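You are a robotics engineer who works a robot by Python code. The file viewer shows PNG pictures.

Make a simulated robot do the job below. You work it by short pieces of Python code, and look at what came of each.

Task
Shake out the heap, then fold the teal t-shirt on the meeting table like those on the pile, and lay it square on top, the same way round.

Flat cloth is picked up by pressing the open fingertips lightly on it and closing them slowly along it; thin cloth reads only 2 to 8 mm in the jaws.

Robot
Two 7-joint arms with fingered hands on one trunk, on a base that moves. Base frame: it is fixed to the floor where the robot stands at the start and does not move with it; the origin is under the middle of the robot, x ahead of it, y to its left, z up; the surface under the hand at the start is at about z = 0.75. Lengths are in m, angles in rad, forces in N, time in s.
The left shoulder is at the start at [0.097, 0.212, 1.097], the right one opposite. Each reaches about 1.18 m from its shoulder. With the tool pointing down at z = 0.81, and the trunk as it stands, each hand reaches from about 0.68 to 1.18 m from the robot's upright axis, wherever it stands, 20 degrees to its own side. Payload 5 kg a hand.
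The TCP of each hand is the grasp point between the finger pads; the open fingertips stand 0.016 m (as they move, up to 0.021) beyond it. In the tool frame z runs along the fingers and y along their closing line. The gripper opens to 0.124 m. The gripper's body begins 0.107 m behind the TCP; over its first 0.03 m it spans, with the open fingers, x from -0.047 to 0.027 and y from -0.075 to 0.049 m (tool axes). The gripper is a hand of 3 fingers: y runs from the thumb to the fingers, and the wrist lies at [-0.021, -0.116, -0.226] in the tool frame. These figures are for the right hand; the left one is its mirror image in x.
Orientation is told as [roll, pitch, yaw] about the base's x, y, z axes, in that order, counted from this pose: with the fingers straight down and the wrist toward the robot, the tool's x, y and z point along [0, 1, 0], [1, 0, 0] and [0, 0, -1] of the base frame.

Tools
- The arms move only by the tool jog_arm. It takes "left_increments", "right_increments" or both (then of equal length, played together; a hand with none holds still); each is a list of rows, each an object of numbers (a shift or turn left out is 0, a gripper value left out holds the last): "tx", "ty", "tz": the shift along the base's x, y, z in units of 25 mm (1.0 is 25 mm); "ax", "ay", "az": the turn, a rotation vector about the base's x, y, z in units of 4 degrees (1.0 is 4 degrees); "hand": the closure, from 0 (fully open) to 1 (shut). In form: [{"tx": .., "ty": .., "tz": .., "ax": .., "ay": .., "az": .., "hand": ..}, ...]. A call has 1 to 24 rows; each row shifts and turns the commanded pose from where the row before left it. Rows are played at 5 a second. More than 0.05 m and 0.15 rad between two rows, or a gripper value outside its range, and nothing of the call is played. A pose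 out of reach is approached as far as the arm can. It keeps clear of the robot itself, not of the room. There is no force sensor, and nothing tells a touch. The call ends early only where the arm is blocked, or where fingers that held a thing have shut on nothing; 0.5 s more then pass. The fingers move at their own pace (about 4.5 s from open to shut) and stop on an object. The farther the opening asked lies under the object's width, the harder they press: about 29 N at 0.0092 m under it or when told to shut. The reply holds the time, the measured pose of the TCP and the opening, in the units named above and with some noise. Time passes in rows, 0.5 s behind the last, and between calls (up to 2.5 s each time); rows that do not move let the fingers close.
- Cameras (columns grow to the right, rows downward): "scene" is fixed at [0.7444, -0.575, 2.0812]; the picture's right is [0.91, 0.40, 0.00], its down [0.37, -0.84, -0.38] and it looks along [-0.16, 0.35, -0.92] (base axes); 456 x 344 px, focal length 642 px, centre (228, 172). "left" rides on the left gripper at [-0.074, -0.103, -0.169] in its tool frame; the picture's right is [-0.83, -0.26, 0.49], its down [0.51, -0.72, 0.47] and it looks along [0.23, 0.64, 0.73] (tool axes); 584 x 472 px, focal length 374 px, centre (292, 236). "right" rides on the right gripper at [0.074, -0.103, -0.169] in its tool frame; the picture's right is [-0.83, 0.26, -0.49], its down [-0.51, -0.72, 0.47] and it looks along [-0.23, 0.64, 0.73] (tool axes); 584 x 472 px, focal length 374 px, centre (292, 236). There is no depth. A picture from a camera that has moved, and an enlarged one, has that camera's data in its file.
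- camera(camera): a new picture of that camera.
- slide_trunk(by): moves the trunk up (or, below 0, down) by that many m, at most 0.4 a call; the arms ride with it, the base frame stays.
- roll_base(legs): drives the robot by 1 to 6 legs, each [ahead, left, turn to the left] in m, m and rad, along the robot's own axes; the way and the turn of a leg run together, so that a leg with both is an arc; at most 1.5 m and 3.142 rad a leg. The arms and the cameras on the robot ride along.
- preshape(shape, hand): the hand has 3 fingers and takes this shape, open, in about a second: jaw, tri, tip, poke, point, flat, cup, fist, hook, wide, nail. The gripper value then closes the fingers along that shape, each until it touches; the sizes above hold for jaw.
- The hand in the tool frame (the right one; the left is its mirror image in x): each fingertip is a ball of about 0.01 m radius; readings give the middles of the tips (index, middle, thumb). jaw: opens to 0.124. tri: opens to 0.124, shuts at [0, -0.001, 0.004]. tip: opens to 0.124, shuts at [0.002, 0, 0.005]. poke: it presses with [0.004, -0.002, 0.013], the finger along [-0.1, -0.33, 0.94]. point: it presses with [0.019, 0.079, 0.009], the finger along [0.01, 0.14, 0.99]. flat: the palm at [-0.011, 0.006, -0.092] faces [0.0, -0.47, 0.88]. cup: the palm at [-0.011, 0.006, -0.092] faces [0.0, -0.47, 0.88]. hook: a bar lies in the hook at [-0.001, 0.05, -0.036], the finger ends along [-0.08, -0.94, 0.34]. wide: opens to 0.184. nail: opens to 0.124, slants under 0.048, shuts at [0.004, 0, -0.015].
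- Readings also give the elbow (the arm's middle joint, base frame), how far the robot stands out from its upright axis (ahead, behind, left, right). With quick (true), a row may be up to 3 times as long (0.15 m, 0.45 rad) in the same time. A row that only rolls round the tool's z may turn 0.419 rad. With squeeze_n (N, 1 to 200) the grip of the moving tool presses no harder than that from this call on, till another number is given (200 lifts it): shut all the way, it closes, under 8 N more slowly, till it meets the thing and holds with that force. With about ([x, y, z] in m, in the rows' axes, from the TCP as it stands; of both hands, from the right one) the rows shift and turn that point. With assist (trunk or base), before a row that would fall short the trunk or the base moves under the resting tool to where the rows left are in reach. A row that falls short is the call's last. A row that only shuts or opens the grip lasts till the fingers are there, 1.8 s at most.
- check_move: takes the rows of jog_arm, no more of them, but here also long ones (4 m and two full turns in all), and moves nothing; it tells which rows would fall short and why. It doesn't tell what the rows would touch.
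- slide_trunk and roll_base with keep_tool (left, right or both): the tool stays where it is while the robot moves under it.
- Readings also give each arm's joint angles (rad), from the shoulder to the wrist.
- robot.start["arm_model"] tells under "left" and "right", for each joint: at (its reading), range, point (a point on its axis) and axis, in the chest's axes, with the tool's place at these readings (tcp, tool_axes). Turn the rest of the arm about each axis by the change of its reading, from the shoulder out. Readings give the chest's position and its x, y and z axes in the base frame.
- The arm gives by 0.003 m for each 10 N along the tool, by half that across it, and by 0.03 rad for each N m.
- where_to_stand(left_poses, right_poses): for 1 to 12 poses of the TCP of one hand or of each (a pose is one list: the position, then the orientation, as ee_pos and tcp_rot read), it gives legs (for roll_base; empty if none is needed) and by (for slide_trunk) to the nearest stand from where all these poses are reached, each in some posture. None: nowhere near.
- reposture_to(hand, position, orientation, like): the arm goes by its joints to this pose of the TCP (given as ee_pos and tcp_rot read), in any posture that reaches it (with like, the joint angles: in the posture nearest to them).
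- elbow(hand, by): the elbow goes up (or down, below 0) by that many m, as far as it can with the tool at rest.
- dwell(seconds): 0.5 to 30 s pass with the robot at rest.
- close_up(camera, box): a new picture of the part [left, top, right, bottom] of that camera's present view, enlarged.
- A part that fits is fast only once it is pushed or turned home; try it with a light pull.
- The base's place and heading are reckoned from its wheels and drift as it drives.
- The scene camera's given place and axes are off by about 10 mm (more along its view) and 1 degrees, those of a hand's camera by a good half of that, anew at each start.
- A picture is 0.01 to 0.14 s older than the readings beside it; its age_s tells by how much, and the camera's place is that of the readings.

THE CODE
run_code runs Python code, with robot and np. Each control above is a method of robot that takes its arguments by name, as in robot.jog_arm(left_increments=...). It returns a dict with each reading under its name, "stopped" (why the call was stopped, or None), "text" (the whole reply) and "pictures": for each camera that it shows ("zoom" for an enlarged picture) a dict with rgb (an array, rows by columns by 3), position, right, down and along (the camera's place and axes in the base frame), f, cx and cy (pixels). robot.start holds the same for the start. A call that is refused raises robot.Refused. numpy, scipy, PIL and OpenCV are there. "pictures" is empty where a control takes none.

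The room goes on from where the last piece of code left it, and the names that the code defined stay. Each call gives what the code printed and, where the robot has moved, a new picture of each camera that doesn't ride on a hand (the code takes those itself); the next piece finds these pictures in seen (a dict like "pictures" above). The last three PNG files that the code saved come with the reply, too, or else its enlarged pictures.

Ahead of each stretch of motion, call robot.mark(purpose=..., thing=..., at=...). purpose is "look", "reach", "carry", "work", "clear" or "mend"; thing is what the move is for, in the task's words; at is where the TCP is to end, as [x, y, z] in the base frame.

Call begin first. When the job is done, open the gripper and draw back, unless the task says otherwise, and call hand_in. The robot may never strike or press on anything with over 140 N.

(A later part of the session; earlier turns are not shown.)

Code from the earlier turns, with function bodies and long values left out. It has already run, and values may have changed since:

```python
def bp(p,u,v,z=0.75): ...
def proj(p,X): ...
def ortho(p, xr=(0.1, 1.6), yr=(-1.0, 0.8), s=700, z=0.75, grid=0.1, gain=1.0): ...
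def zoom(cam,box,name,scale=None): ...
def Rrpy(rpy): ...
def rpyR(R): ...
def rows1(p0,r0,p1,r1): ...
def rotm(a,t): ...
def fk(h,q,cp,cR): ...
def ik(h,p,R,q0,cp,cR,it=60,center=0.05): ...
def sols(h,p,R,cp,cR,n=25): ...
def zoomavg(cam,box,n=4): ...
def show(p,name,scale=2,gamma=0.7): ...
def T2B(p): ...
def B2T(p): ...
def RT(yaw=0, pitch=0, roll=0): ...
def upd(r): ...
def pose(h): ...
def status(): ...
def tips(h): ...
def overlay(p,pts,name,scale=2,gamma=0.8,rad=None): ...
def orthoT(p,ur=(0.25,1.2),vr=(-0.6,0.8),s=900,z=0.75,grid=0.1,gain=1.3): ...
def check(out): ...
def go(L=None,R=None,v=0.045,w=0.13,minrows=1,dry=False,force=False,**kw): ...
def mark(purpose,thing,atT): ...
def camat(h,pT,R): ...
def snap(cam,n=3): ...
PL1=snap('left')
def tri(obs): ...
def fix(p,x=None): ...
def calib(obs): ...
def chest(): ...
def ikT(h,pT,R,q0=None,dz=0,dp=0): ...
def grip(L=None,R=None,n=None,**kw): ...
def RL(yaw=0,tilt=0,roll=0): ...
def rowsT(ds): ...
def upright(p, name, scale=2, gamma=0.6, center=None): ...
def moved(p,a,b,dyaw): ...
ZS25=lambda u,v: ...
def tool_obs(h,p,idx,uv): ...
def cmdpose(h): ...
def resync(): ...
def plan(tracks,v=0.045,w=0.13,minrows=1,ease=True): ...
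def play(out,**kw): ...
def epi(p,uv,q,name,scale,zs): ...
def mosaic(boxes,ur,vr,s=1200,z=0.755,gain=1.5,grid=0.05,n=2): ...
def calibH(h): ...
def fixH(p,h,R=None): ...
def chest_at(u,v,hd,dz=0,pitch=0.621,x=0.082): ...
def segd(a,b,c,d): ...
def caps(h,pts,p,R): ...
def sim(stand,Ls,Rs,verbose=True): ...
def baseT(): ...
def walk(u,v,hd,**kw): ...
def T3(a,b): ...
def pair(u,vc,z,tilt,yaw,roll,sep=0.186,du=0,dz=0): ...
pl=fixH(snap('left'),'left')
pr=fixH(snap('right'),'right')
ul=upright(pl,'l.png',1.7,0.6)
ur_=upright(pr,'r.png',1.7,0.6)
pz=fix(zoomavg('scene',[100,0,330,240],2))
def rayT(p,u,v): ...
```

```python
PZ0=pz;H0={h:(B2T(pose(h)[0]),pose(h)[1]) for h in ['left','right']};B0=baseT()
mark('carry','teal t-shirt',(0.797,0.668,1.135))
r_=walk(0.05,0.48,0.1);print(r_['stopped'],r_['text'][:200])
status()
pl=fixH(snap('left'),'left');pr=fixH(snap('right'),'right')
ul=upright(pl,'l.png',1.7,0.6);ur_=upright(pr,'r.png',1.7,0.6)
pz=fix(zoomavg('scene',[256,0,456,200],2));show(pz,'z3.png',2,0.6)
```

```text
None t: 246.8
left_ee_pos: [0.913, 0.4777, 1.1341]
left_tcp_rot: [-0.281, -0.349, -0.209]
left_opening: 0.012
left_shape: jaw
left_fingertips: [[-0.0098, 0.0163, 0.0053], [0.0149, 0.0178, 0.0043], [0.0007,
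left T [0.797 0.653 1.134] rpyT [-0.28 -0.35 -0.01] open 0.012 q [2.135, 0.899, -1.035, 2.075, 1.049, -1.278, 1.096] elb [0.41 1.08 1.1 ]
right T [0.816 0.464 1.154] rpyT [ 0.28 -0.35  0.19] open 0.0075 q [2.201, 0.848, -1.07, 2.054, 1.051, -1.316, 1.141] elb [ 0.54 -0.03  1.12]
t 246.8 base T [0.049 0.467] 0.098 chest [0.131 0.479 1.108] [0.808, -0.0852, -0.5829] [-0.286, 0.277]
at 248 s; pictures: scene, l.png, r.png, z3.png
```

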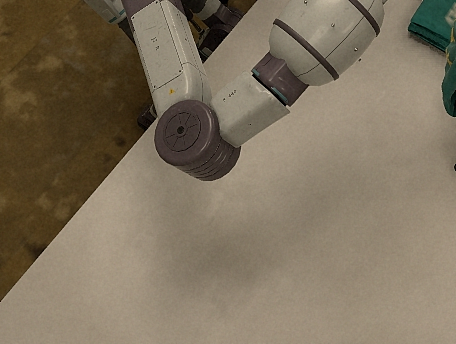

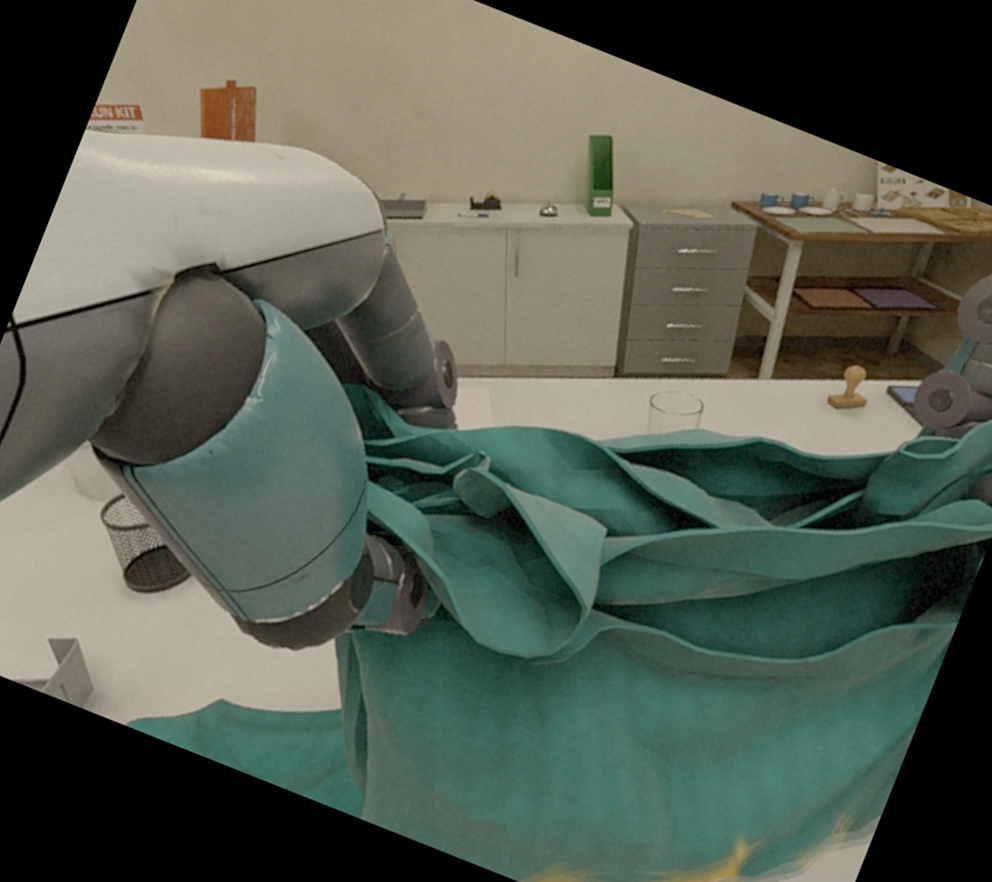

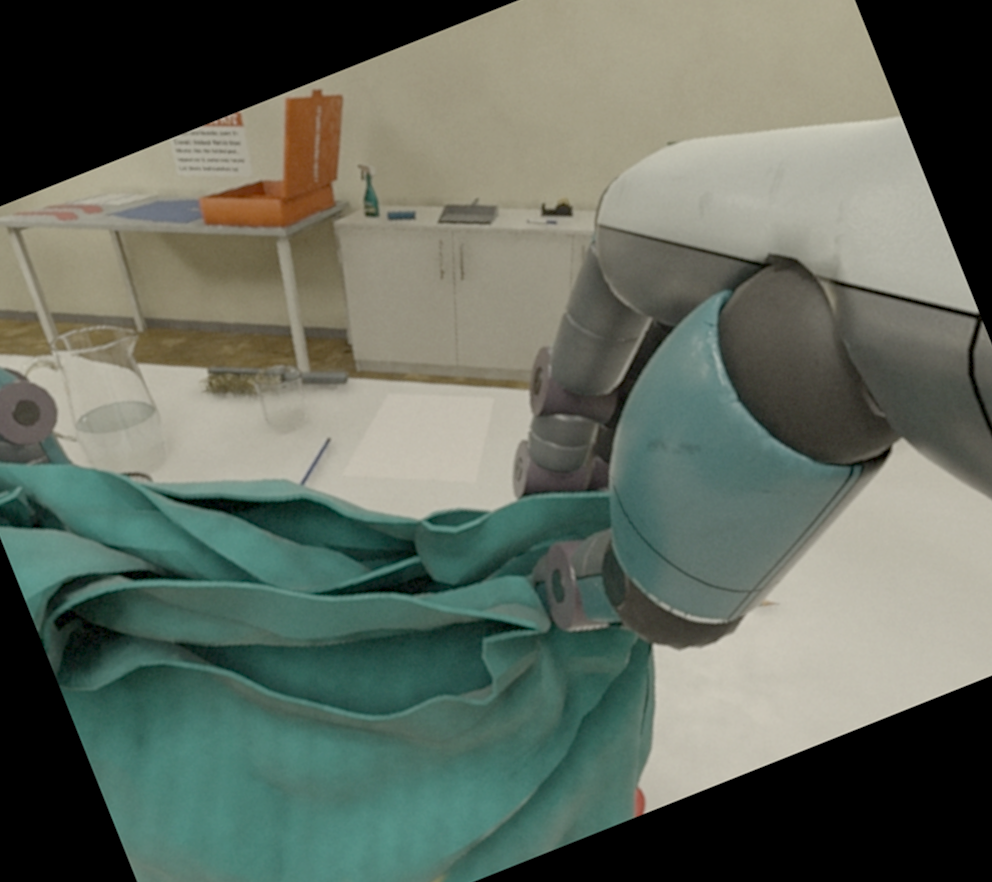

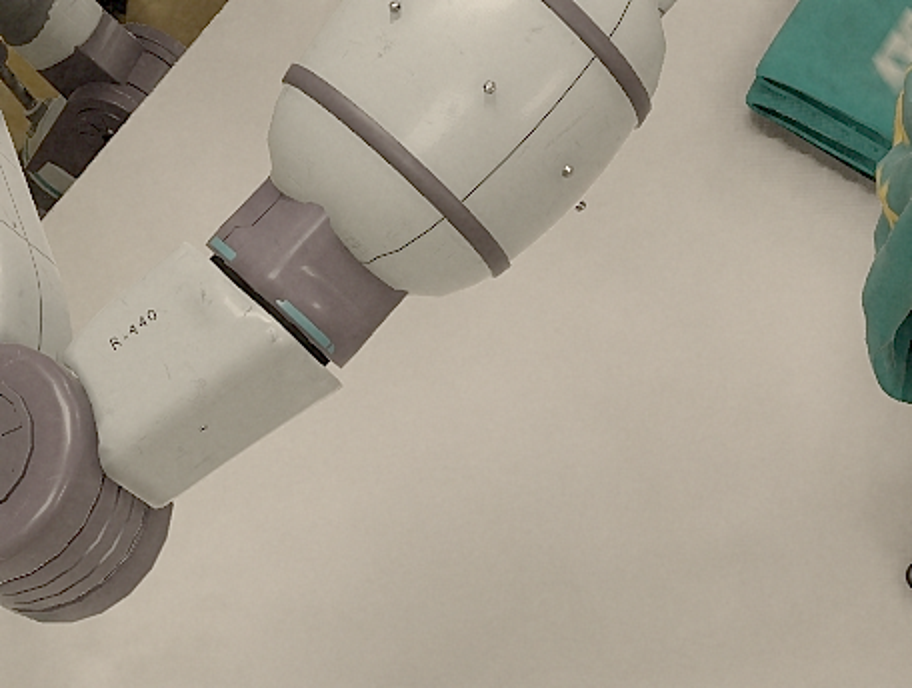

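```python
B1=baseT();dh=B1[2]-B0[2];Q=rotm([0,0,1],dh)
def mv(x): return Q@(x-np.array([B0[0],B0[1],0]))+np.array([B1[0],B1[1],0])
o1,d1=rayT(PZ0,450/2,567/2);o1=mv(o1);d1=Q@d1
o2,d2=rayT(pz,910/2,402/2)
t=np.linalg.lstsq(np.c_[d1,-d2],o2-o1,rcond=None)[0];print((o1+t[0]*d1).round(3),(o2+t[1]*d2).round(3))
for nm,uv in [('collar tip L',(222,700)),('shoulder L',(135,720))]:
    print(nm,B2T(bp(ul,*uv,0.809)).round(3))
for nm,uv,z in [('pile top near right',(757,75),0.809),('pile bottom near right',(748,103),0.757),('pile top near edge',(798,2),0.809),('top right edge',(878,150),0.809)]:
    print(nm,B2T(bp(pz,uv[0]/2,uv[1]/2,z)).round(3))
orthoT(PL1,(0.6,1.05),(0.6,1.02),2000,z=0.809,grid=0.05).save('m.png')
```

```text
[0.885 0.428 0.868] [0.878 0.433 0.871]
collar tip L [0.992 0.86  0.809]
shoulder L [0.972 0.925 0.809]
pile top near right [0.669 0.655 0.809]
pile bottom near right [0.668 0.673 0.757]
pile top near edge [0.662 0.731 0.809]
top right edge [0.769 0.648 0.809]
at 248 s; pictures: m.png
```

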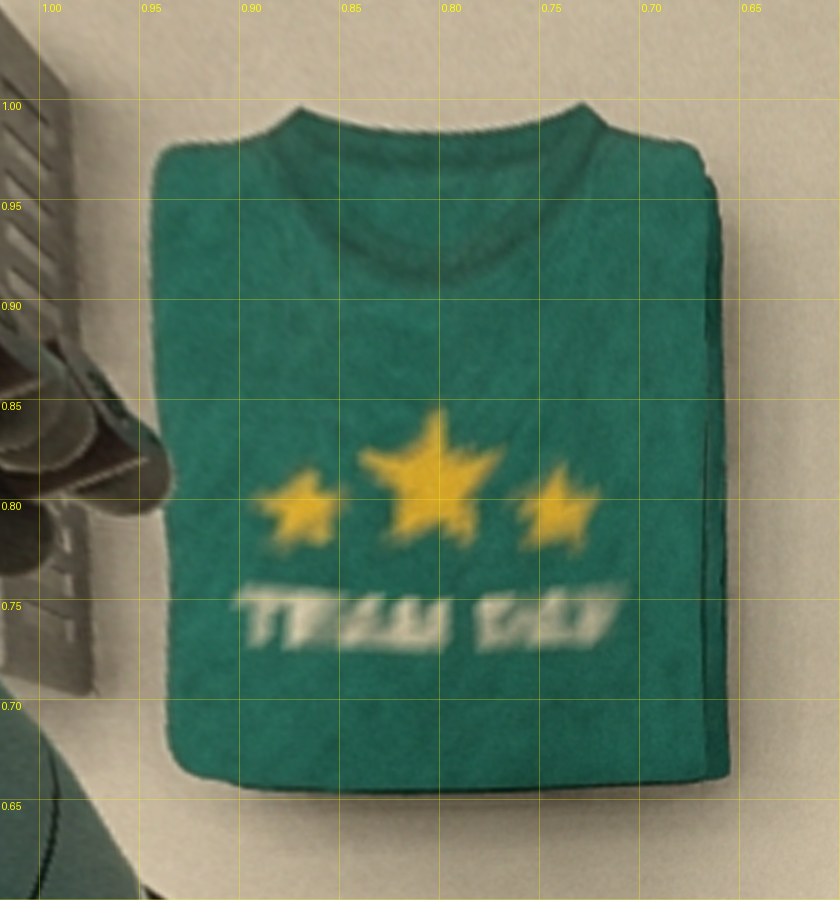

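```python
st=tuple(B1)
Pz=[pair(0.806,0.56,1.145,0.35,0.1,0.28,sep=0.19,dz=0.02),pair(0.72,0.70,1.145,0.05,0.1,0.28,sep=0.19,dz=0.02),pair(0.645,0.782,1.135,-0.25,0.08,0.3,sep=0.19,dz=0.02),pair(0.65,0.782,1.08,-0.3,0.08,0.3,sep=0.19,dz=0.02),pair(0.8,0.79,1.0,-0.45,0.05,0.3,sep=0.19,dz=0.015,du=0.01),pair(0.9,0.795,0.9,-0.6,0.05,0.3,sep=0.19,du=0.02),pair(0.935,0.795,0.85,-0.7,0.05,0.3,sep=0.19,du=0.02),pair(0.935,0.795,0.85,-0.85,0.05,0.3,sep=0.19,du=0.02),pair(0.99,0.795,0.85,-0.6,0.05,0.3,sep=0.19,du=0.02)]
sim(st,[p_[0] for p_ in Pz],[p_[1] for p_ in Pz])
go(L=[(p_[0][0],p_[0][1],1.0) for p_ in Pz[1:7]],R=[(p_[1][0],p_[1][1],1.0) for p_ in Pz[1:7]],v=0.045,dry=True)
```

```text
l err0.000 mg0.49 q4 2.03 elb[0.41 1.07 1.08] r err0.000 mg0.42 q4 2.09 elb[ 0.55 -0.02  1.12] clear 0.11 lamp 0.49
 l err0.000 mg0.55 q4 1.96 elb[0.31 1.13 1.1 ] r err0.000 mg0.44 q4 1.99 elb[0.6  0.09 1.21] clear 0.11 lamp 0.51
 l err0.000 mg0.37 q4 1.88 elb[0.26 1.15 1.12] r err0.000 mg0.41 q4 1.87 elb[0.61 0.17 1.24] clear 0.11 lamp 0.55
 l err0.000 mg0.42 q4 1.90 elb[0.26 1.15 1.11] r err0.000 mg0.45 q4 1.90 elb[0.62 0.17 1.21] clear 0.11 lamp 0.54
 l err0.000 mg0.43 q4 1.47 elb[0.38 1.09 1.11] r err0.000 mg0.51 q4 1.47 elb[0.64 0.2  1.15] clear 0.10 lamp 0.55
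 l err0.000 mg0.40 q4 1.00 elb[0.48 1.01 1.09] r err0.000 mg0.53 q4 0.98 elb[0.65 0.28 1.08] clear 0.10 lamp 0.61
 l err0.000 mg0.35 q4 0.63 elb[0.53 0.94 1.07] r err0.000 mg0.39 q4 0.61 elb[0.64 0.35 1.06] clear 0.10 lamp 0.67
 l err0.006 mg0.06 q4 0.10 elb[0.59 0.82 1.09] r err0.008 mg0.07 q4 0.11 elb[0.61 0.46 1.09] clear 0.09 lamp 0.73
 l err0.004 mg0.19 q4 0.23 elb[0.58 0.85 1.09] r err0.005 mg0.04 q4 0.07 elb[0.61 0.46 1.1 ] clear 0.10 lamp 0.73
rows 20 every row is in reach
at 248 s; pictures: scene
```

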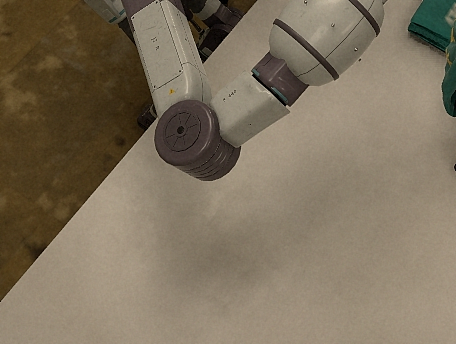

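```python
mark('carry','teal t-shirt',(0.645,0.877,1.125))
go(L=[(p_[0][0],p_[0][1],1.0) for p_ in Pz[1:3]],R=[(p_[1][0],p_[1][1],1.0) for p_ in Pz[1:3]],v=0.025,w=0.07)
status()
pl=fixH(snap('left'),'left');pr=fixH(snap('right'),'right')
ul=upright(pl,'l.png',1.7,0.6);ur_=upright(pr,'r.png',1.7,0.6)
pz=fix(zoomavg('scene',[356,0,456,76],2));show(pz,'z3.png',2,0.6)
```

```text
left T [0.645 0.877 1.125] rpyT [-0.3   0.24 -0.08] open 0.0088 q [2.169, 1.234, -0.955, 1.883, 1.773, -1.653, 0.656] elb [0.27 1.15 1.11]
right T [0.644 0.686 1.145] rpyT [0.3  0.25 0.08] open 0.007 q [2.391, 0.333, -1.166, 1.876, 1.477, -1.719, 1.682] elb [0.63 0.19 1.2 ]
t 250.4 base T [0.049 0.467] 0.098 chest [0.13  0.479 1.109] [0.8084, -0.0852, -0.5824] [-0.286, 0.277]
at 252 s; pictures: scene, l.png, r.png, z3.png
```

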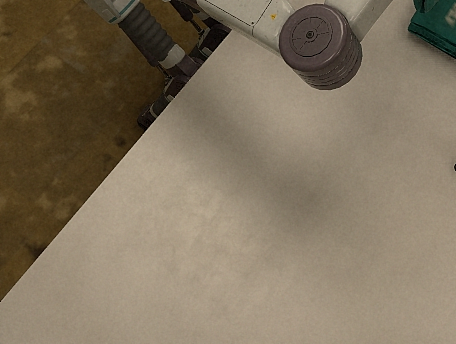

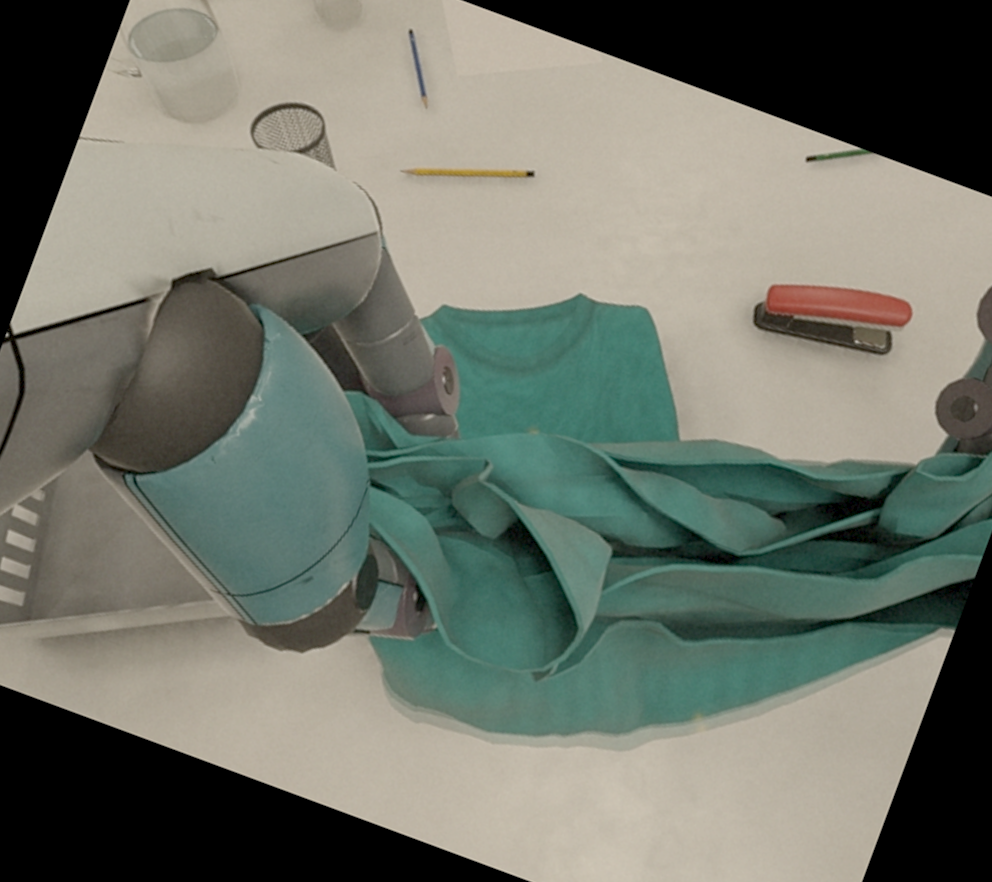

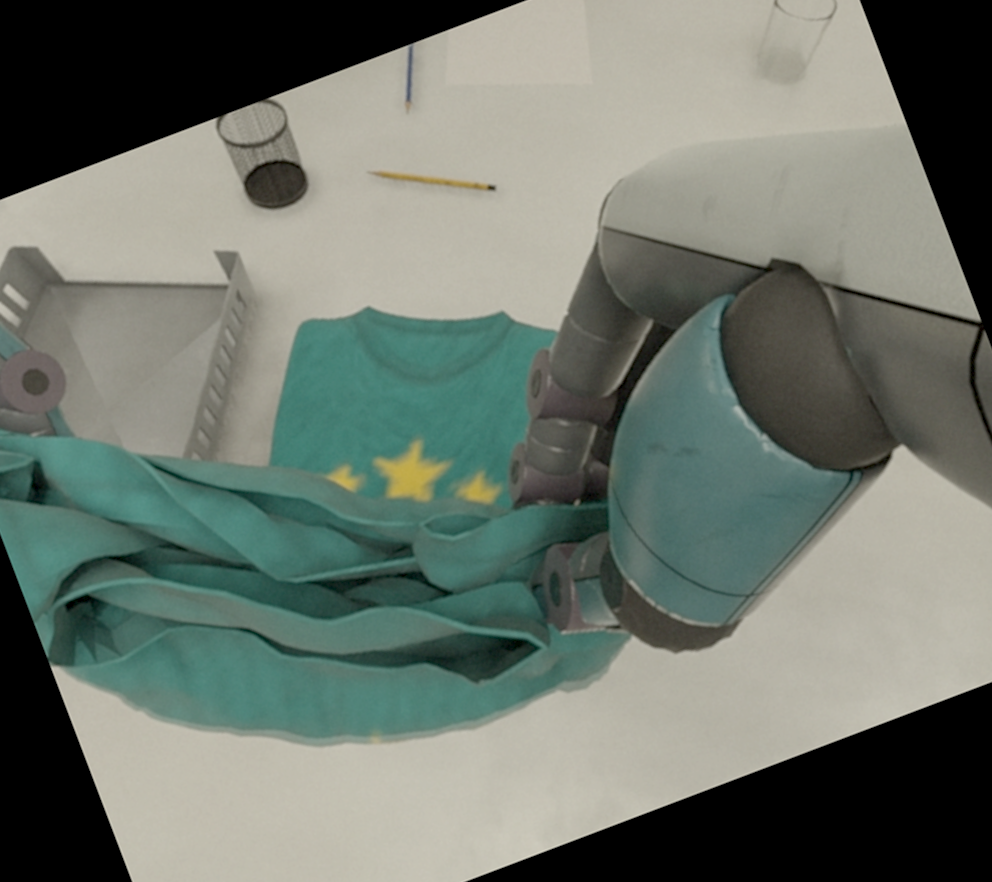

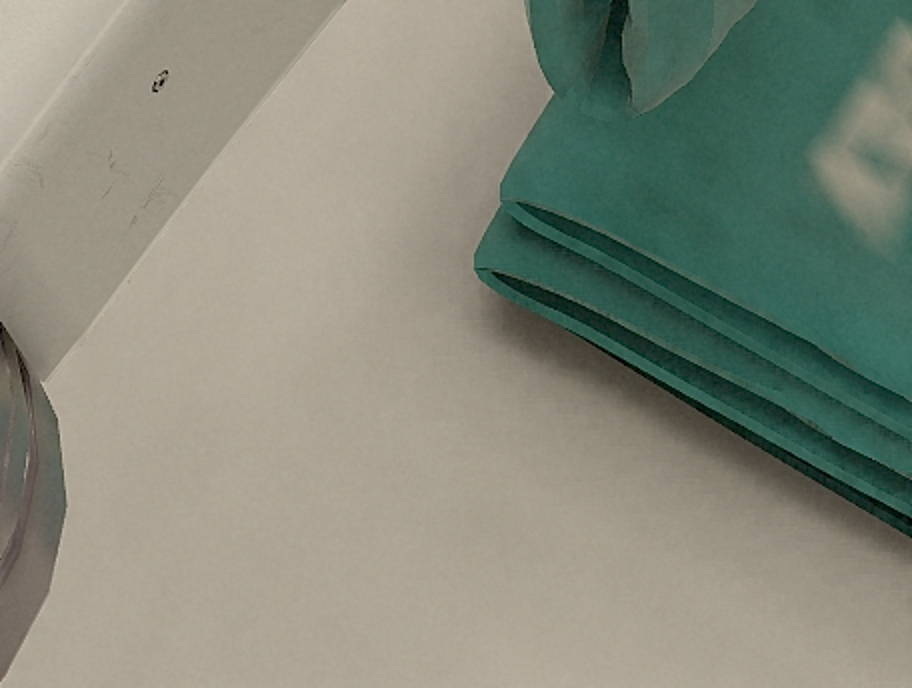

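```python
for nm,a,b in [('collar L',(443,305),(368,307)),('collar R',(581,294),(504,311)),('pencil tip',(402,172),(368,172)),('pencil end',(534,174),(495,188))]:
    print(nm,tri([(ul,a),(ur_,b)]))
for z in (0.80,0.809):
  print(z,[B2T(bp(p_,*uv,z)).round(3) for p_,uv in [(ul,(443,305)),(ur_,(368,307)),(ul,(581,294)),(ur_,(504,311)),(ul,(647,308)),(ul,(679,440)),(ur_,(301,322)),(ur_,(271,463))]])
for nm,uv in [('hang R corner',(630/2,117/2)),('hang R corner near',(560/2,98/2))]:
    print(nm,[B2T(bp(pz,*uv,z)).round(3) for z in (0.84,0.86,0.88)])
print([B2T(bp(pz,*uv,z)).round(3) for uv,z in [((502/2,198/2),0.80),((476/2,268/2),0.775)]])
for nm,p_,uv in [('L front',ul,(620,742)),('L front l',ul,(385,695)),('R front',ur_,(350,742)),('R front r',ur_,(600,682))]:
    print(nm,[B2T(bp(p_,*uv,z)).round(3) for z in (0.86,0.95,1.03)])
zl=fixH(zoomavg('left',[150,100,450,400],2),'left');upright(zl,'l.png',1.7,0.5)
zr=fixH(zoomavg('right',[134,100,434,400],2),'right');upright(zr,'r.png',1.7,0.5)
```

```text
collar L (array([1.01 , 0.876, 0.785]), [0.0014, 0.0014])
collar R (array([1.016, 0.729, 0.783]), [0.0001, 0.0001])
pencil tip (array([1.235, 0.918, 0.763]), [0.001, 0.001])
pencil end (array([1.223, 0.755, 0.759]), [0.0005, 0.0005])
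0.8 [array([1.   , 0.876, 0.8  ]), array([0.997, 0.871, 0.8  ]), array([1.002, 0.733, 0.8  ]), array([1.003, 0.728, 0.8  ]), array([0.979, 0.668, 0.8  ]), array([0.828, 0.667, 0.8  ]), array([0.972, 0.937, 0.8  ]), array([0.813, 0.931, 0.8  ])]
0.809 [array([0.993, 0.876, 0.809]), array([0.99 , 0.869, 0.809]), array([0.995, 0.735, 0.809]), array([0.996, 0.728, 0.809]), array([0.972, 0.672, 0.809]), array([0.824, 0.67 , 0.809]), array([0.966, 0.934, 0.809]), array([0.809, 0.928, 0.809])]
hang R corner [array([0.688, 0.672, 0.84 ]), array([0.69 , 0.654, 0.86 ]), array([0.693, 0.637, 0.88 ])]
hang R corner near [array([0.669, 0.667, 0.84 ]), array([0.672, 0.649, 0.86 ]), array([0.675, 0.631, 0.88 ])]
[array([0.667, 0.662, 0.8  ]), array([0.669, 0.658, 0.775])]
L front [array([0.585, 0.774, 0.86 ]), array([0.586, 0.79 , 0.95 ]), array([0.586, 0.804, 1.03 ])]
L front l [array([0.627, 0.928, 0.86 ]), array([0.619, 0.914, 0.95 ]), array([0.613, 0.902, 1.03 ])]
R front [array([0.587, 0.804, 0.86 ]), array([0.588, 0.786, 0.95 ]), array([0.589, 0.769, 1.03 ])]
R front r [array([0.639, 0.634, 0.86 ]), array([0.631, 0.647, 0.95 ]), array([0.623, 0.659, 1.03 ])]
at 252 s; pictures: l.png, r.png
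```

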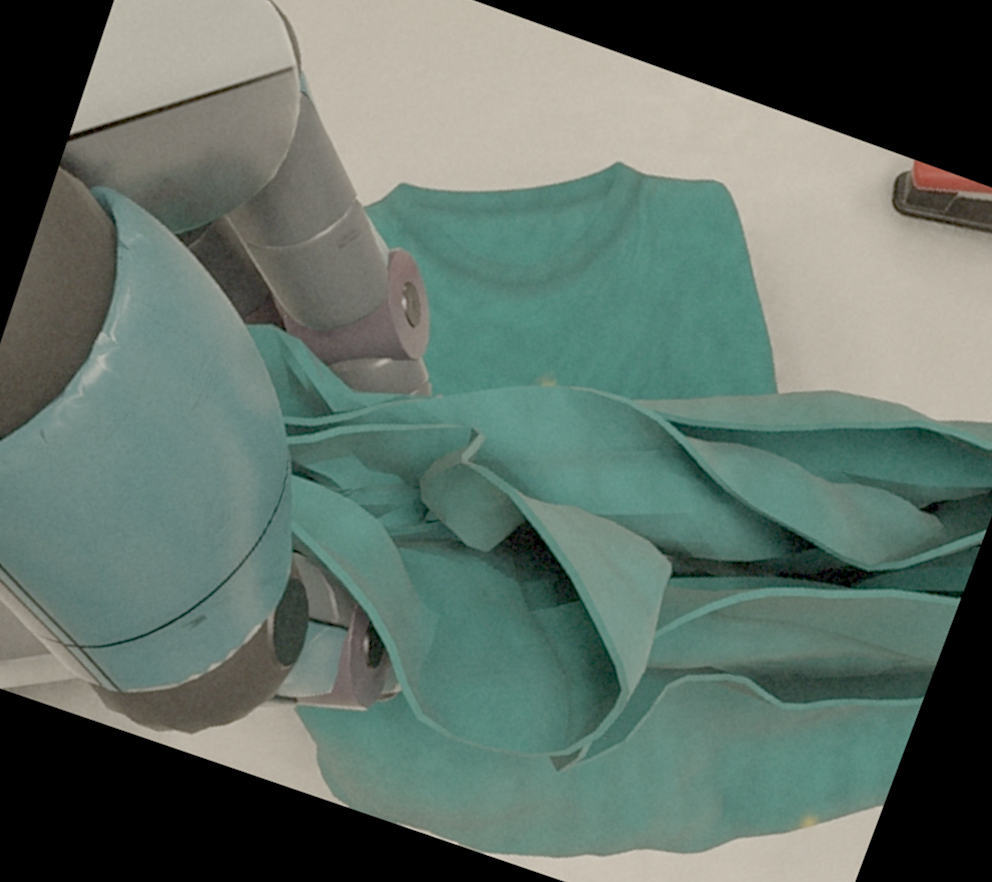

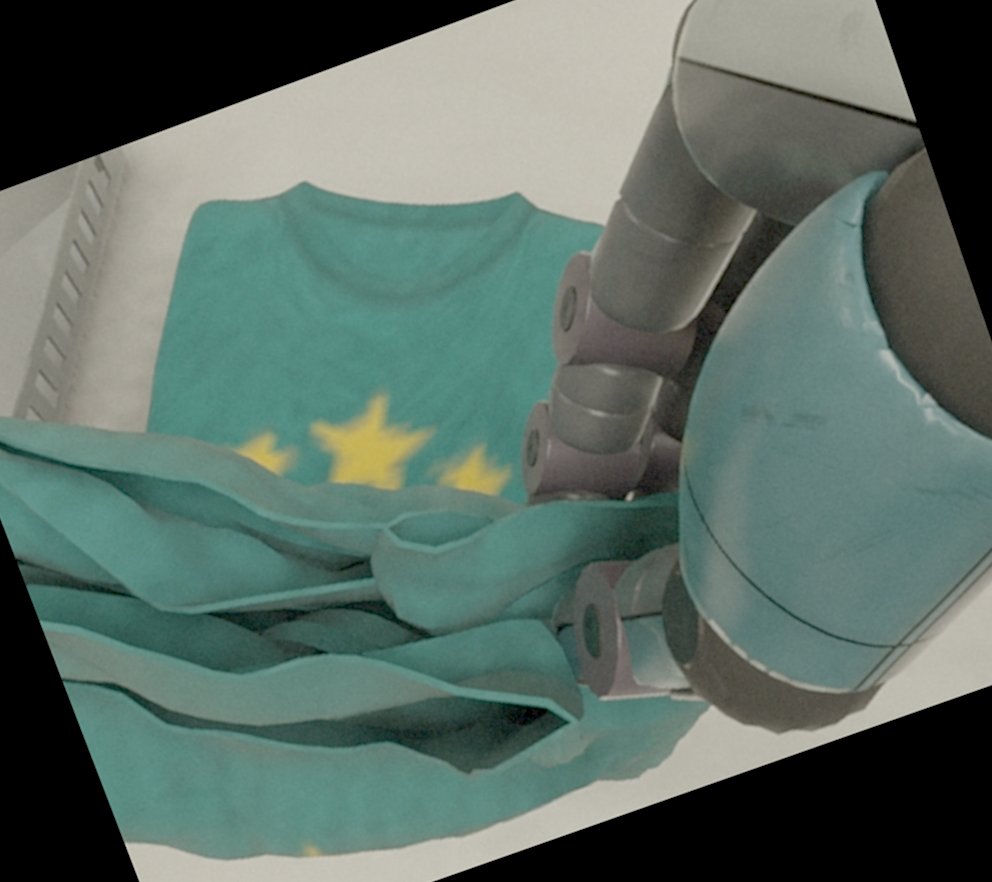

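```python
def HL(t,y=0.06,r=0.3): return RL(-y,t,-r)
def HR(t,y=0.06,r=0.3): return RL(y,t,r)
mark('carry','teal t-shirt',(0.752,0.886,1.018))
go(L=[((0.622,0.879,1.095),HL(-0.25),1.0),((0.622,0.879,1.068),HL(-0.27),1.0),((0.697,0.882,1.055),HL(-0.35),1.0),((0.752,0.886,1.018),HL(-0.42),1.0)],
   R=[((0.62,0.689,1.115),HR(-0.25),1.0),((0.62,0.689,1.088),HR(-0.27),1.0),((0.70,0.692,1.075),HR(-0.35),1.0),((0.76,0.696,1.035),HR(-0.42),1.0)],v=0.015,w=0.07)
status()
pl=fixH(snap('left'),'left');pr=fixH(snap('right'),'right')
ul=upright(pl,'l.png',1.7,0.6);ur_=upright(pr,'r.png',1.7,0.6)
pz=fix(zoomavg('scene',[356,0,456,76],2));show(pz,'z3.png',2,0.6)
```

```text
left T [0.752 0.886 1.018] rpyT [-0.3   0.42 -0.06] open 0.0075 q [2.089, 1.047, -1.084, 1.606, 1.66, -1.649, 0.565] elb [0.35 1.11 1.09]
right T [0.759 0.696 1.035] rpyT [0.3  0.41 0.06] open 0.0067 q [2.229, 0.314, -1.243, 1.611, 1.436, -1.611, 1.468] elb [0.64 0.2  1.13]
t 256.8 base T [0.049 0.467] 0.098 chest [0.13  0.479 1.108] [0.8084, -0.0852, -0.5824] [-0.286, 0.277]
at 257 s; pictures: scene, l.png, r.png, z3.png
```

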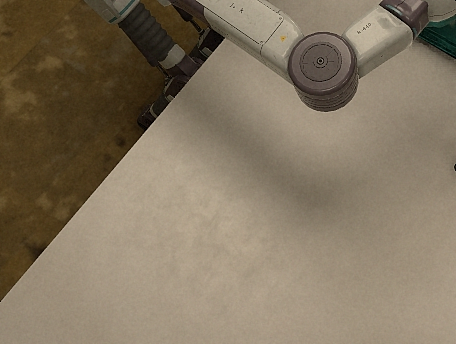

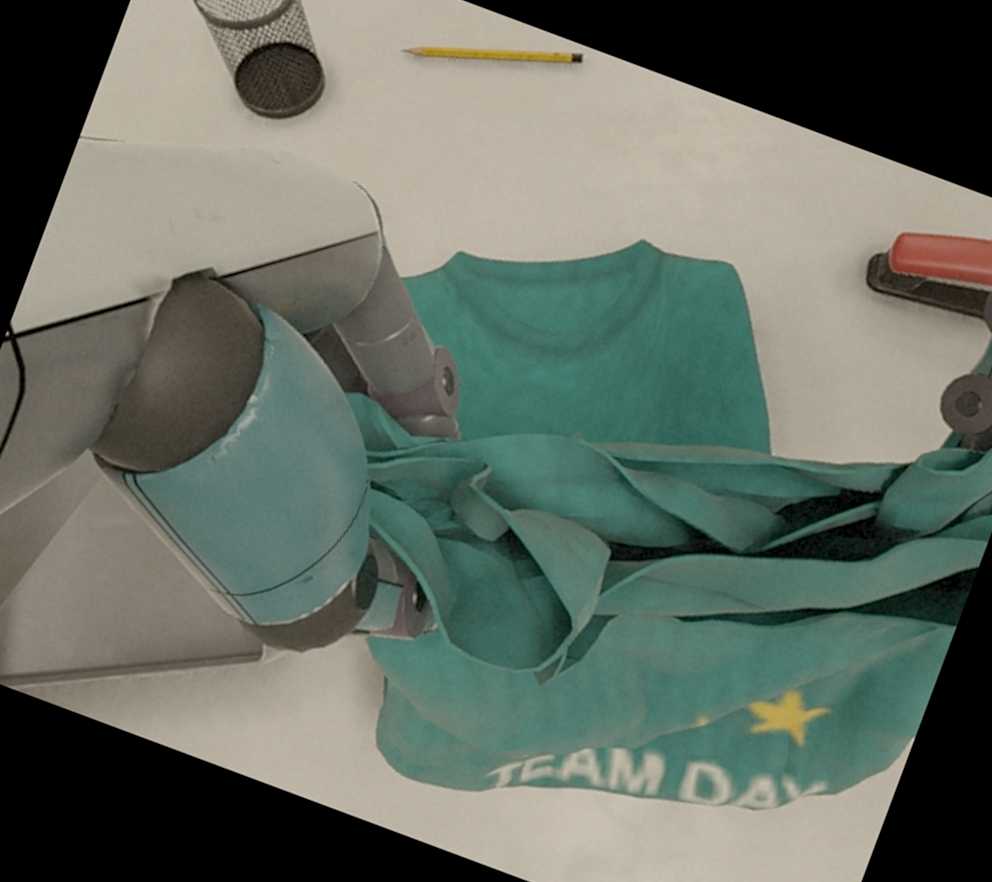

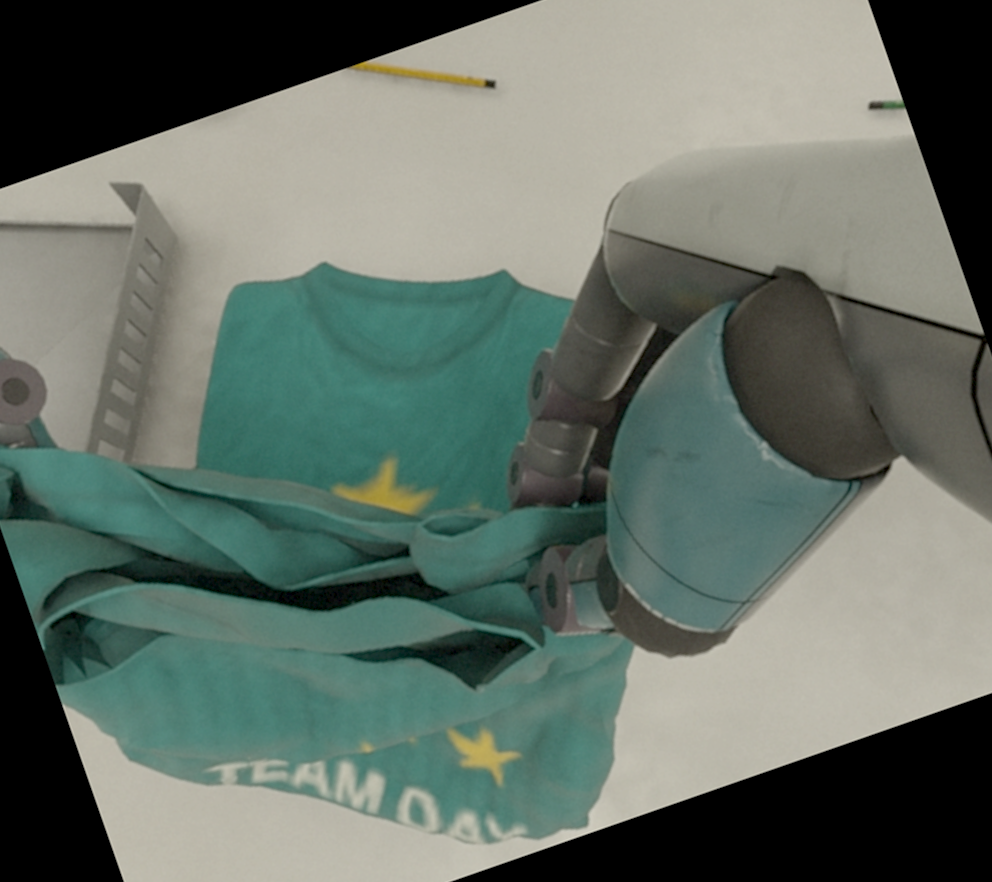

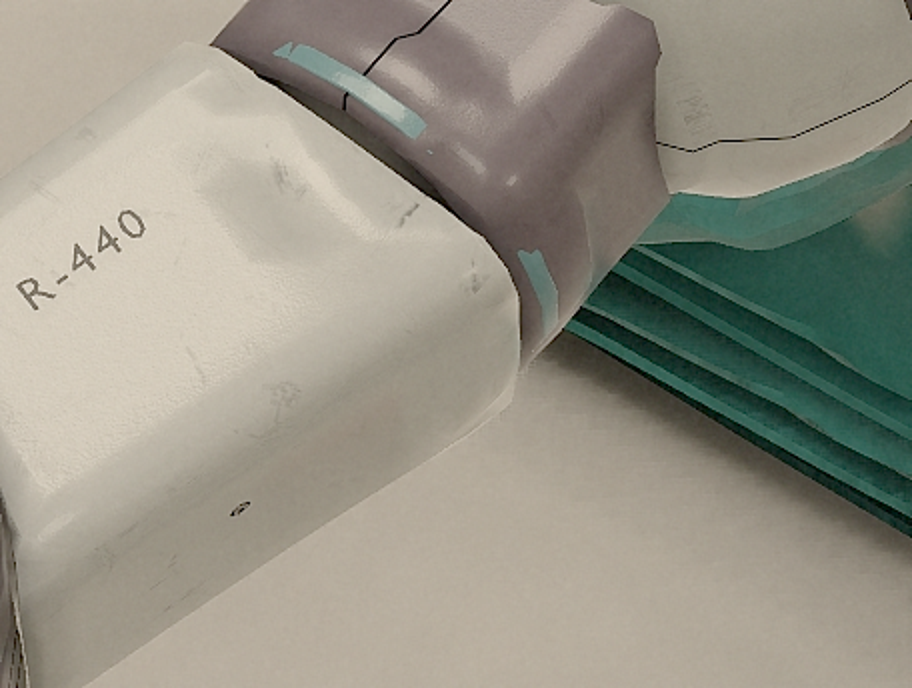

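```python
for nm,a,b in [('star R',(790,716),(484,756)),('M',(635,772),(358,790)),('T',(508,772),(228,772)),('D',(705,785),(418,808)),('A2',(755,792),(462,823)),('collar L',(460,252),(325,263)),('collar R',(643,239),(503,269)),('neck tip L',(541,683),(55,680)),]:
    print(nm,tri([(ul,a),(ur_,b)]))
for nm,p_,uv in [('Lcorner',ul,(385,765)),('Ledge',ul,(470,790)),('mid',ul,(610,790)),('r',ul,(760,809)),('r2',ul,(890,770)),('Rc',ur_,(588,824)),('Rm',ur_,(480,843)),('Rl',ur_,(135,760))]:
    print(nm,[B2T(bp(p_,*uv,z)).round(3) for z in (0.81,0.84)])
```

```text
star R (array([0.676, 0.716, 0.878]), [0.0004, 0.0004])
M (array([0.644, 0.787, 0.827]), [0.001, 0.001])
T (array([0.651, 0.859, 0.841]), [0.0012, 0.0012])
D (array([0.638, 0.751, 0.834]), [0.0003, 0.0003])
A2 (array([0.634, 0.725, 0.838]), [0.0001, 0.0001])
collar L (array([1.006, 0.873, 0.792]), [0.0012, 0.0012])
collar R (array([1.009, 0.732, 0.795]), [0.0001, 0.0001])
neck tip L (array([0.713, 0.849, 1.028]), [0.0005, 0.0005])
Lcorner [array([0.653, 0.931, 0.81 ]), array([0.659, 0.926, 0.84 ])]
Ledge [array([0.637, 0.882, 0.81 ]), array([0.644, 0.88 , 0.84 ])]
mid [array([0.632, 0.8  , 0.81 ]), array([0.64 , 0.804, 0.84 ])]
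r [array([0.618, 0.714, 0.81 ]), array([0.626, 0.725, 0.84 ])]
r2 [array([0.634, 0.634, 0.81 ]), array([0.641, 0.65 , 0.84 ])]
Rc [array([0.632, 0.651, 0.81 ]), array([0.64 , 0.656, 0.84 ])]
Rm [array([0.617, 0.714, 0.81 ]), array([0.625, 0.714, 0.84 ])]
Rl [array([0.644, 0.928, 0.81 ]), array([0.651, 0.913, 0.84 ])]
at 257 s; pictures: none, as the robot has not moved
```

```python
mark('carry','teal t-shirt',(0.876,0.894,0.908))
go(L=[((0.817,0.891,0.97),HL(-0.5),1.0),((0.876,0.894,0.908),HL(-0.58),1.0)],
   R=[((0.828,0.701,0.983),HR(-0.5),1.0),((0.89,0.705,0.915),HR(-0.58),1.0)],v=0.015,w=0.07)
status()
pl=fixH(snap('left'),'left');pr=fixH(snap('right'),'right')
ul=upright(pl,'l.png',1.7,0.6);ur_=upright(pr,'r.png',1.7,0.6)
pz=fix(zoomavg('scene',[356,0,456,76],2));show(pz,'z3.png',2,0.6)
```

```text
left T [0.876 0.894 0.908] rpyT [-0.3   0.57 -0.06] open 0.0073 q [2.054, 0.747, -1.175, 1.082, 1.56, -1.662, 0.339] elb [0.47 1.03 1.06]
right T [0.89  0.705 0.916] rpyT [0.3  0.58 0.06] open 0.0065 q [2.114, 0.162, -1.281, 1.091, 1.442, -1.531, 1.115] elb [0.65 0.27 1.07]
t 260.2 base T [0.049 0.467] 0.098 chest [0.13  0.479 1.109] [0.8086, -0.0852, -0.5822] [-0.286, 0.277]
at 261 s; pictures: scene, l.png, r.png, z3.png
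```

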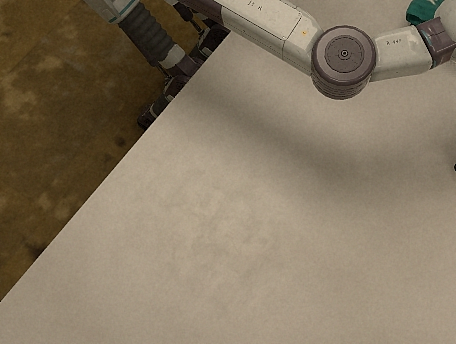

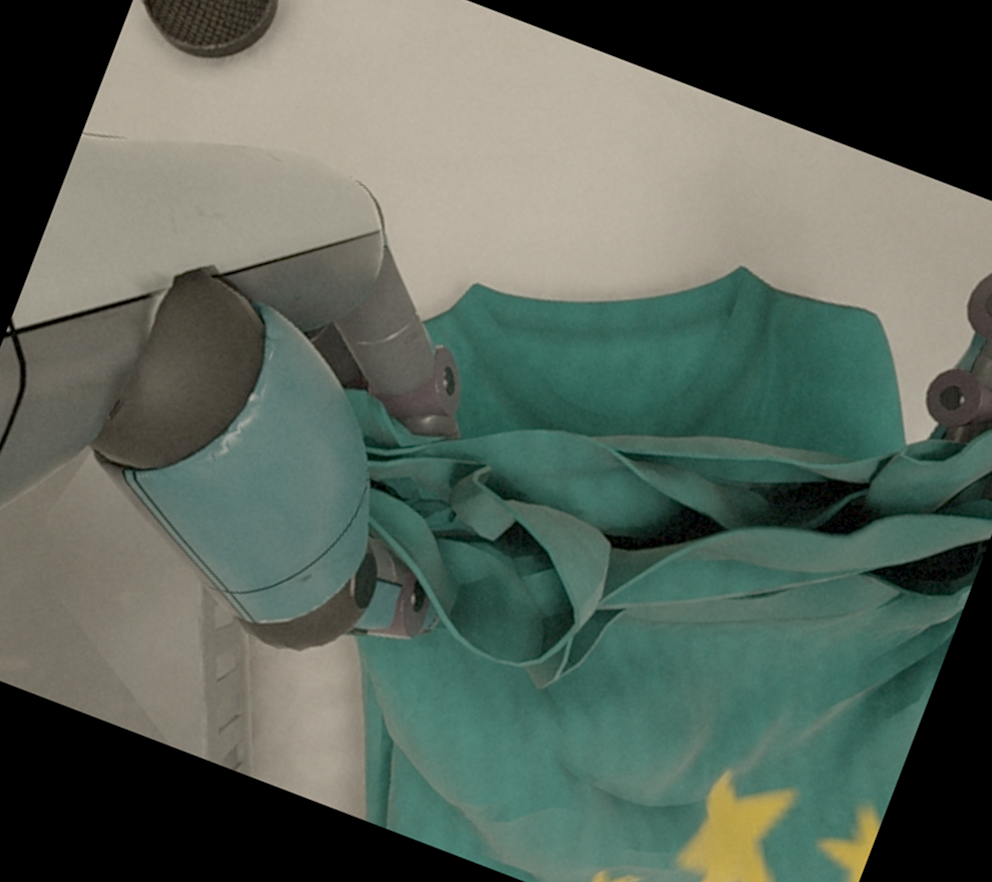

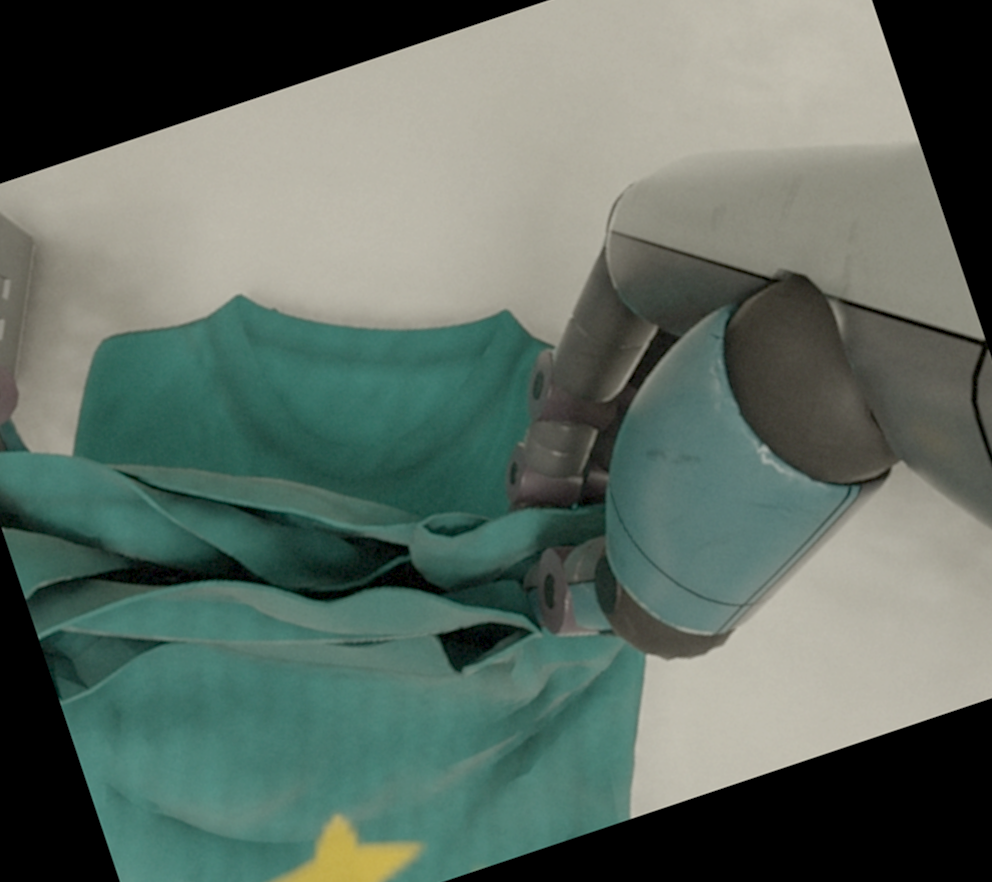

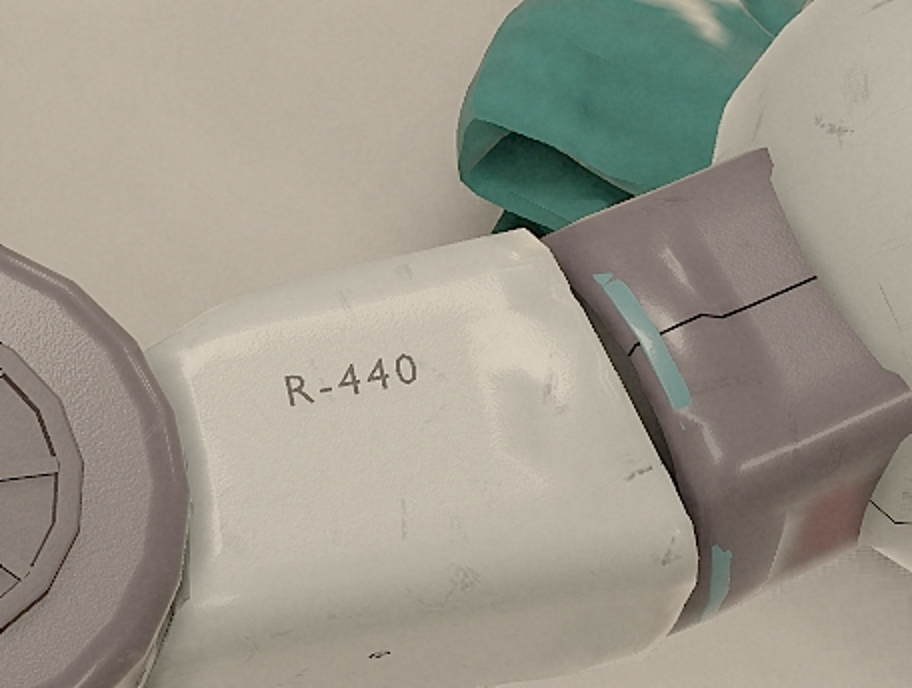

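```python
for nm,a,b in [('big star top',(728,770),(339,814)),('big star right',(795,791),(423,845)),('collar L',(476,283),(240,294)),('collar R',(742,266),(507,309)),('neck tip L',(541,686),(62,703))]:
    print(nm,tri([(ul,a),(ur_,b)]))
for nm,p_,uv in [('L edge',ul,(365,815)),('L edge top',ul,(387,825)),('L edge2',ul,(360,650)),('R edge',ur_,(630,815)),('R edge2',ur_,(645,660)),('R neck',ur_,(462,672)),('R neck back',ur_,(540,632))]:
    print(nm,[B2T(bp(p_,*uv,z)).round(3) for z in (0.82,0.85,0.89,0.92)])
for nm,uv in [('fold corner',(460,175)),('fold corner top',(470,120)),('fold edge',(515,5)),('Y',(720,42))]:
    print(nm,[B2T(bp(pz,uv[0]/2,uv[1]/2,z)).round(3) for z in (0.81,0.83,0.85)])
```

```text
big star top (array([0.78 , 0.779, 0.844]), [0.0007, 0.0007])
big star right (array([0.763, 0.745, 0.826]), [0.0009, 0.0009])
collar L (array([1.009, 0.873, 0.794]), [0.0007, 0.0007])
collar R (array([1.014, 0.731, 0.791]), [0.0004, 0.0004])
neck tip L (array([0.834, 0.857, 0.911]), [0.0, 0.0])
L edge [array([0.761, 0.932, 0.82 ]), array([0.773, 0.925, 0.85 ]), array([0.79 , 0.917, 0.89 ]), array([0.803, 0.91 , 0.92 ])]
L edge top [array([0.756, 0.922, 0.82 ]), array([0.769, 0.917, 0.85 ]), array([0.787, 0.909, 0.89 ]), array([0.8  , 0.904, 0.92 ])]
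L edge2 [array([0.831, 0.932, 0.82 ]), array([0.836, 0.926, 0.85 ]), array([0.844, 0.917, 0.89 ]), array([0.849, 0.91 , 0.92 ])]
R edge [array([0.78 , 0.656, 0.82 ]), array([0.792, 0.663, 0.85 ]), array([0.809, 0.672, 0.89 ]), array([0.822, 0.68 , 0.92 ])]
R edge2 [array([0.846, 0.653, 0.82 ]), array([0.852, 0.661, 0.85 ]), array([0.86 , 0.671, 0.89 ]), array([0.866, 0.678, 0.92 ])]
R neck [array([0.834, 0.736, 0.82 ]), array([0.841, 0.735, 0.85 ]), array([0.85 , 0.733, 0.89 ]), array([0.857, 0.733, 0.92 ])]
R neck back [array([0.854, 0.702, 0.82 ]), array([0.859, 0.704, 0.85 ]), array([0.866, 0.708, 0.89 ]), array([0.871, 0.71 , 0.92 ])]
fold corner [array([0.655, 0.654, 0.81 ]), array([0.658, 0.637, 0.83 ]), array([0.661, 0.62 , 0.85 ])]
fold corner top [array([0.649, 0.672, 0.81 ]), array([0.652, 0.655, 0.83 ]), array([0.655, 0.637, 0.85 ])]
fold edge [array([0.64 , 0.714, 0.81 ]), array([0.643, 0.696, 0.83 ]), array([0.646, 0.678, 0.85 ])]
Y [array([0.692, 0.736, 0.81 ]), array([0.694, 0.718, 0.83 ]), array([0.697, 0.7  , 0.85 ])]
at 261 s; pictures: none, as the robot has not moved
```

```python
mark('carry','teal t-shirt',(0.932,0.901,0.84))
go(L=[((0.912,0.899,0.868),HL(-0.63),1.0),((0.932,0.901,0.84),HL(-0.68),1.0)],
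   R=[((0.925,0.709,0.871),HR(-0.63),1.0),((0.944,0.711,0.84),HR(-0.68),1.0)],v=0.012,w=0.07)
status()
pl=fixH(snap('left'),'left');pr=fixH(snap('right'),'right')
ul=upright(pl,'l.png',1.7,0.6);ur_=upright(pr,'r.png',1.7,0.6)
pz=fix(zoomavg('scene',[356,0,456,76],2));show(pz,'z3.png',2,0.6)
```

```text
left T [0.931 0.901 0.84 ] rpyT [-0.3   0.68 -0.06] open 0.0073 q [2.066, 0.499, -1.213, 0.588, 1.497, -1.672, 0.101] elb [0.54 0.93 1.06]
right T [0.943 0.71  0.841] rpyT [0.3  0.68 0.06] open 0.0065 q [2.077, -0.017, -1.285, 0.634, 1.464, -1.508, 0.846] elb [0.64 0.36 1.05]
t 263.3 base T [0.049 0.467] 0.098 chest [0.13  0.479 1.109] [0.8089, -0.0852, -0.5817] [-0.286, 0.277]
at 267 s; pictures: scene, l.png, r.png, z3.png
```

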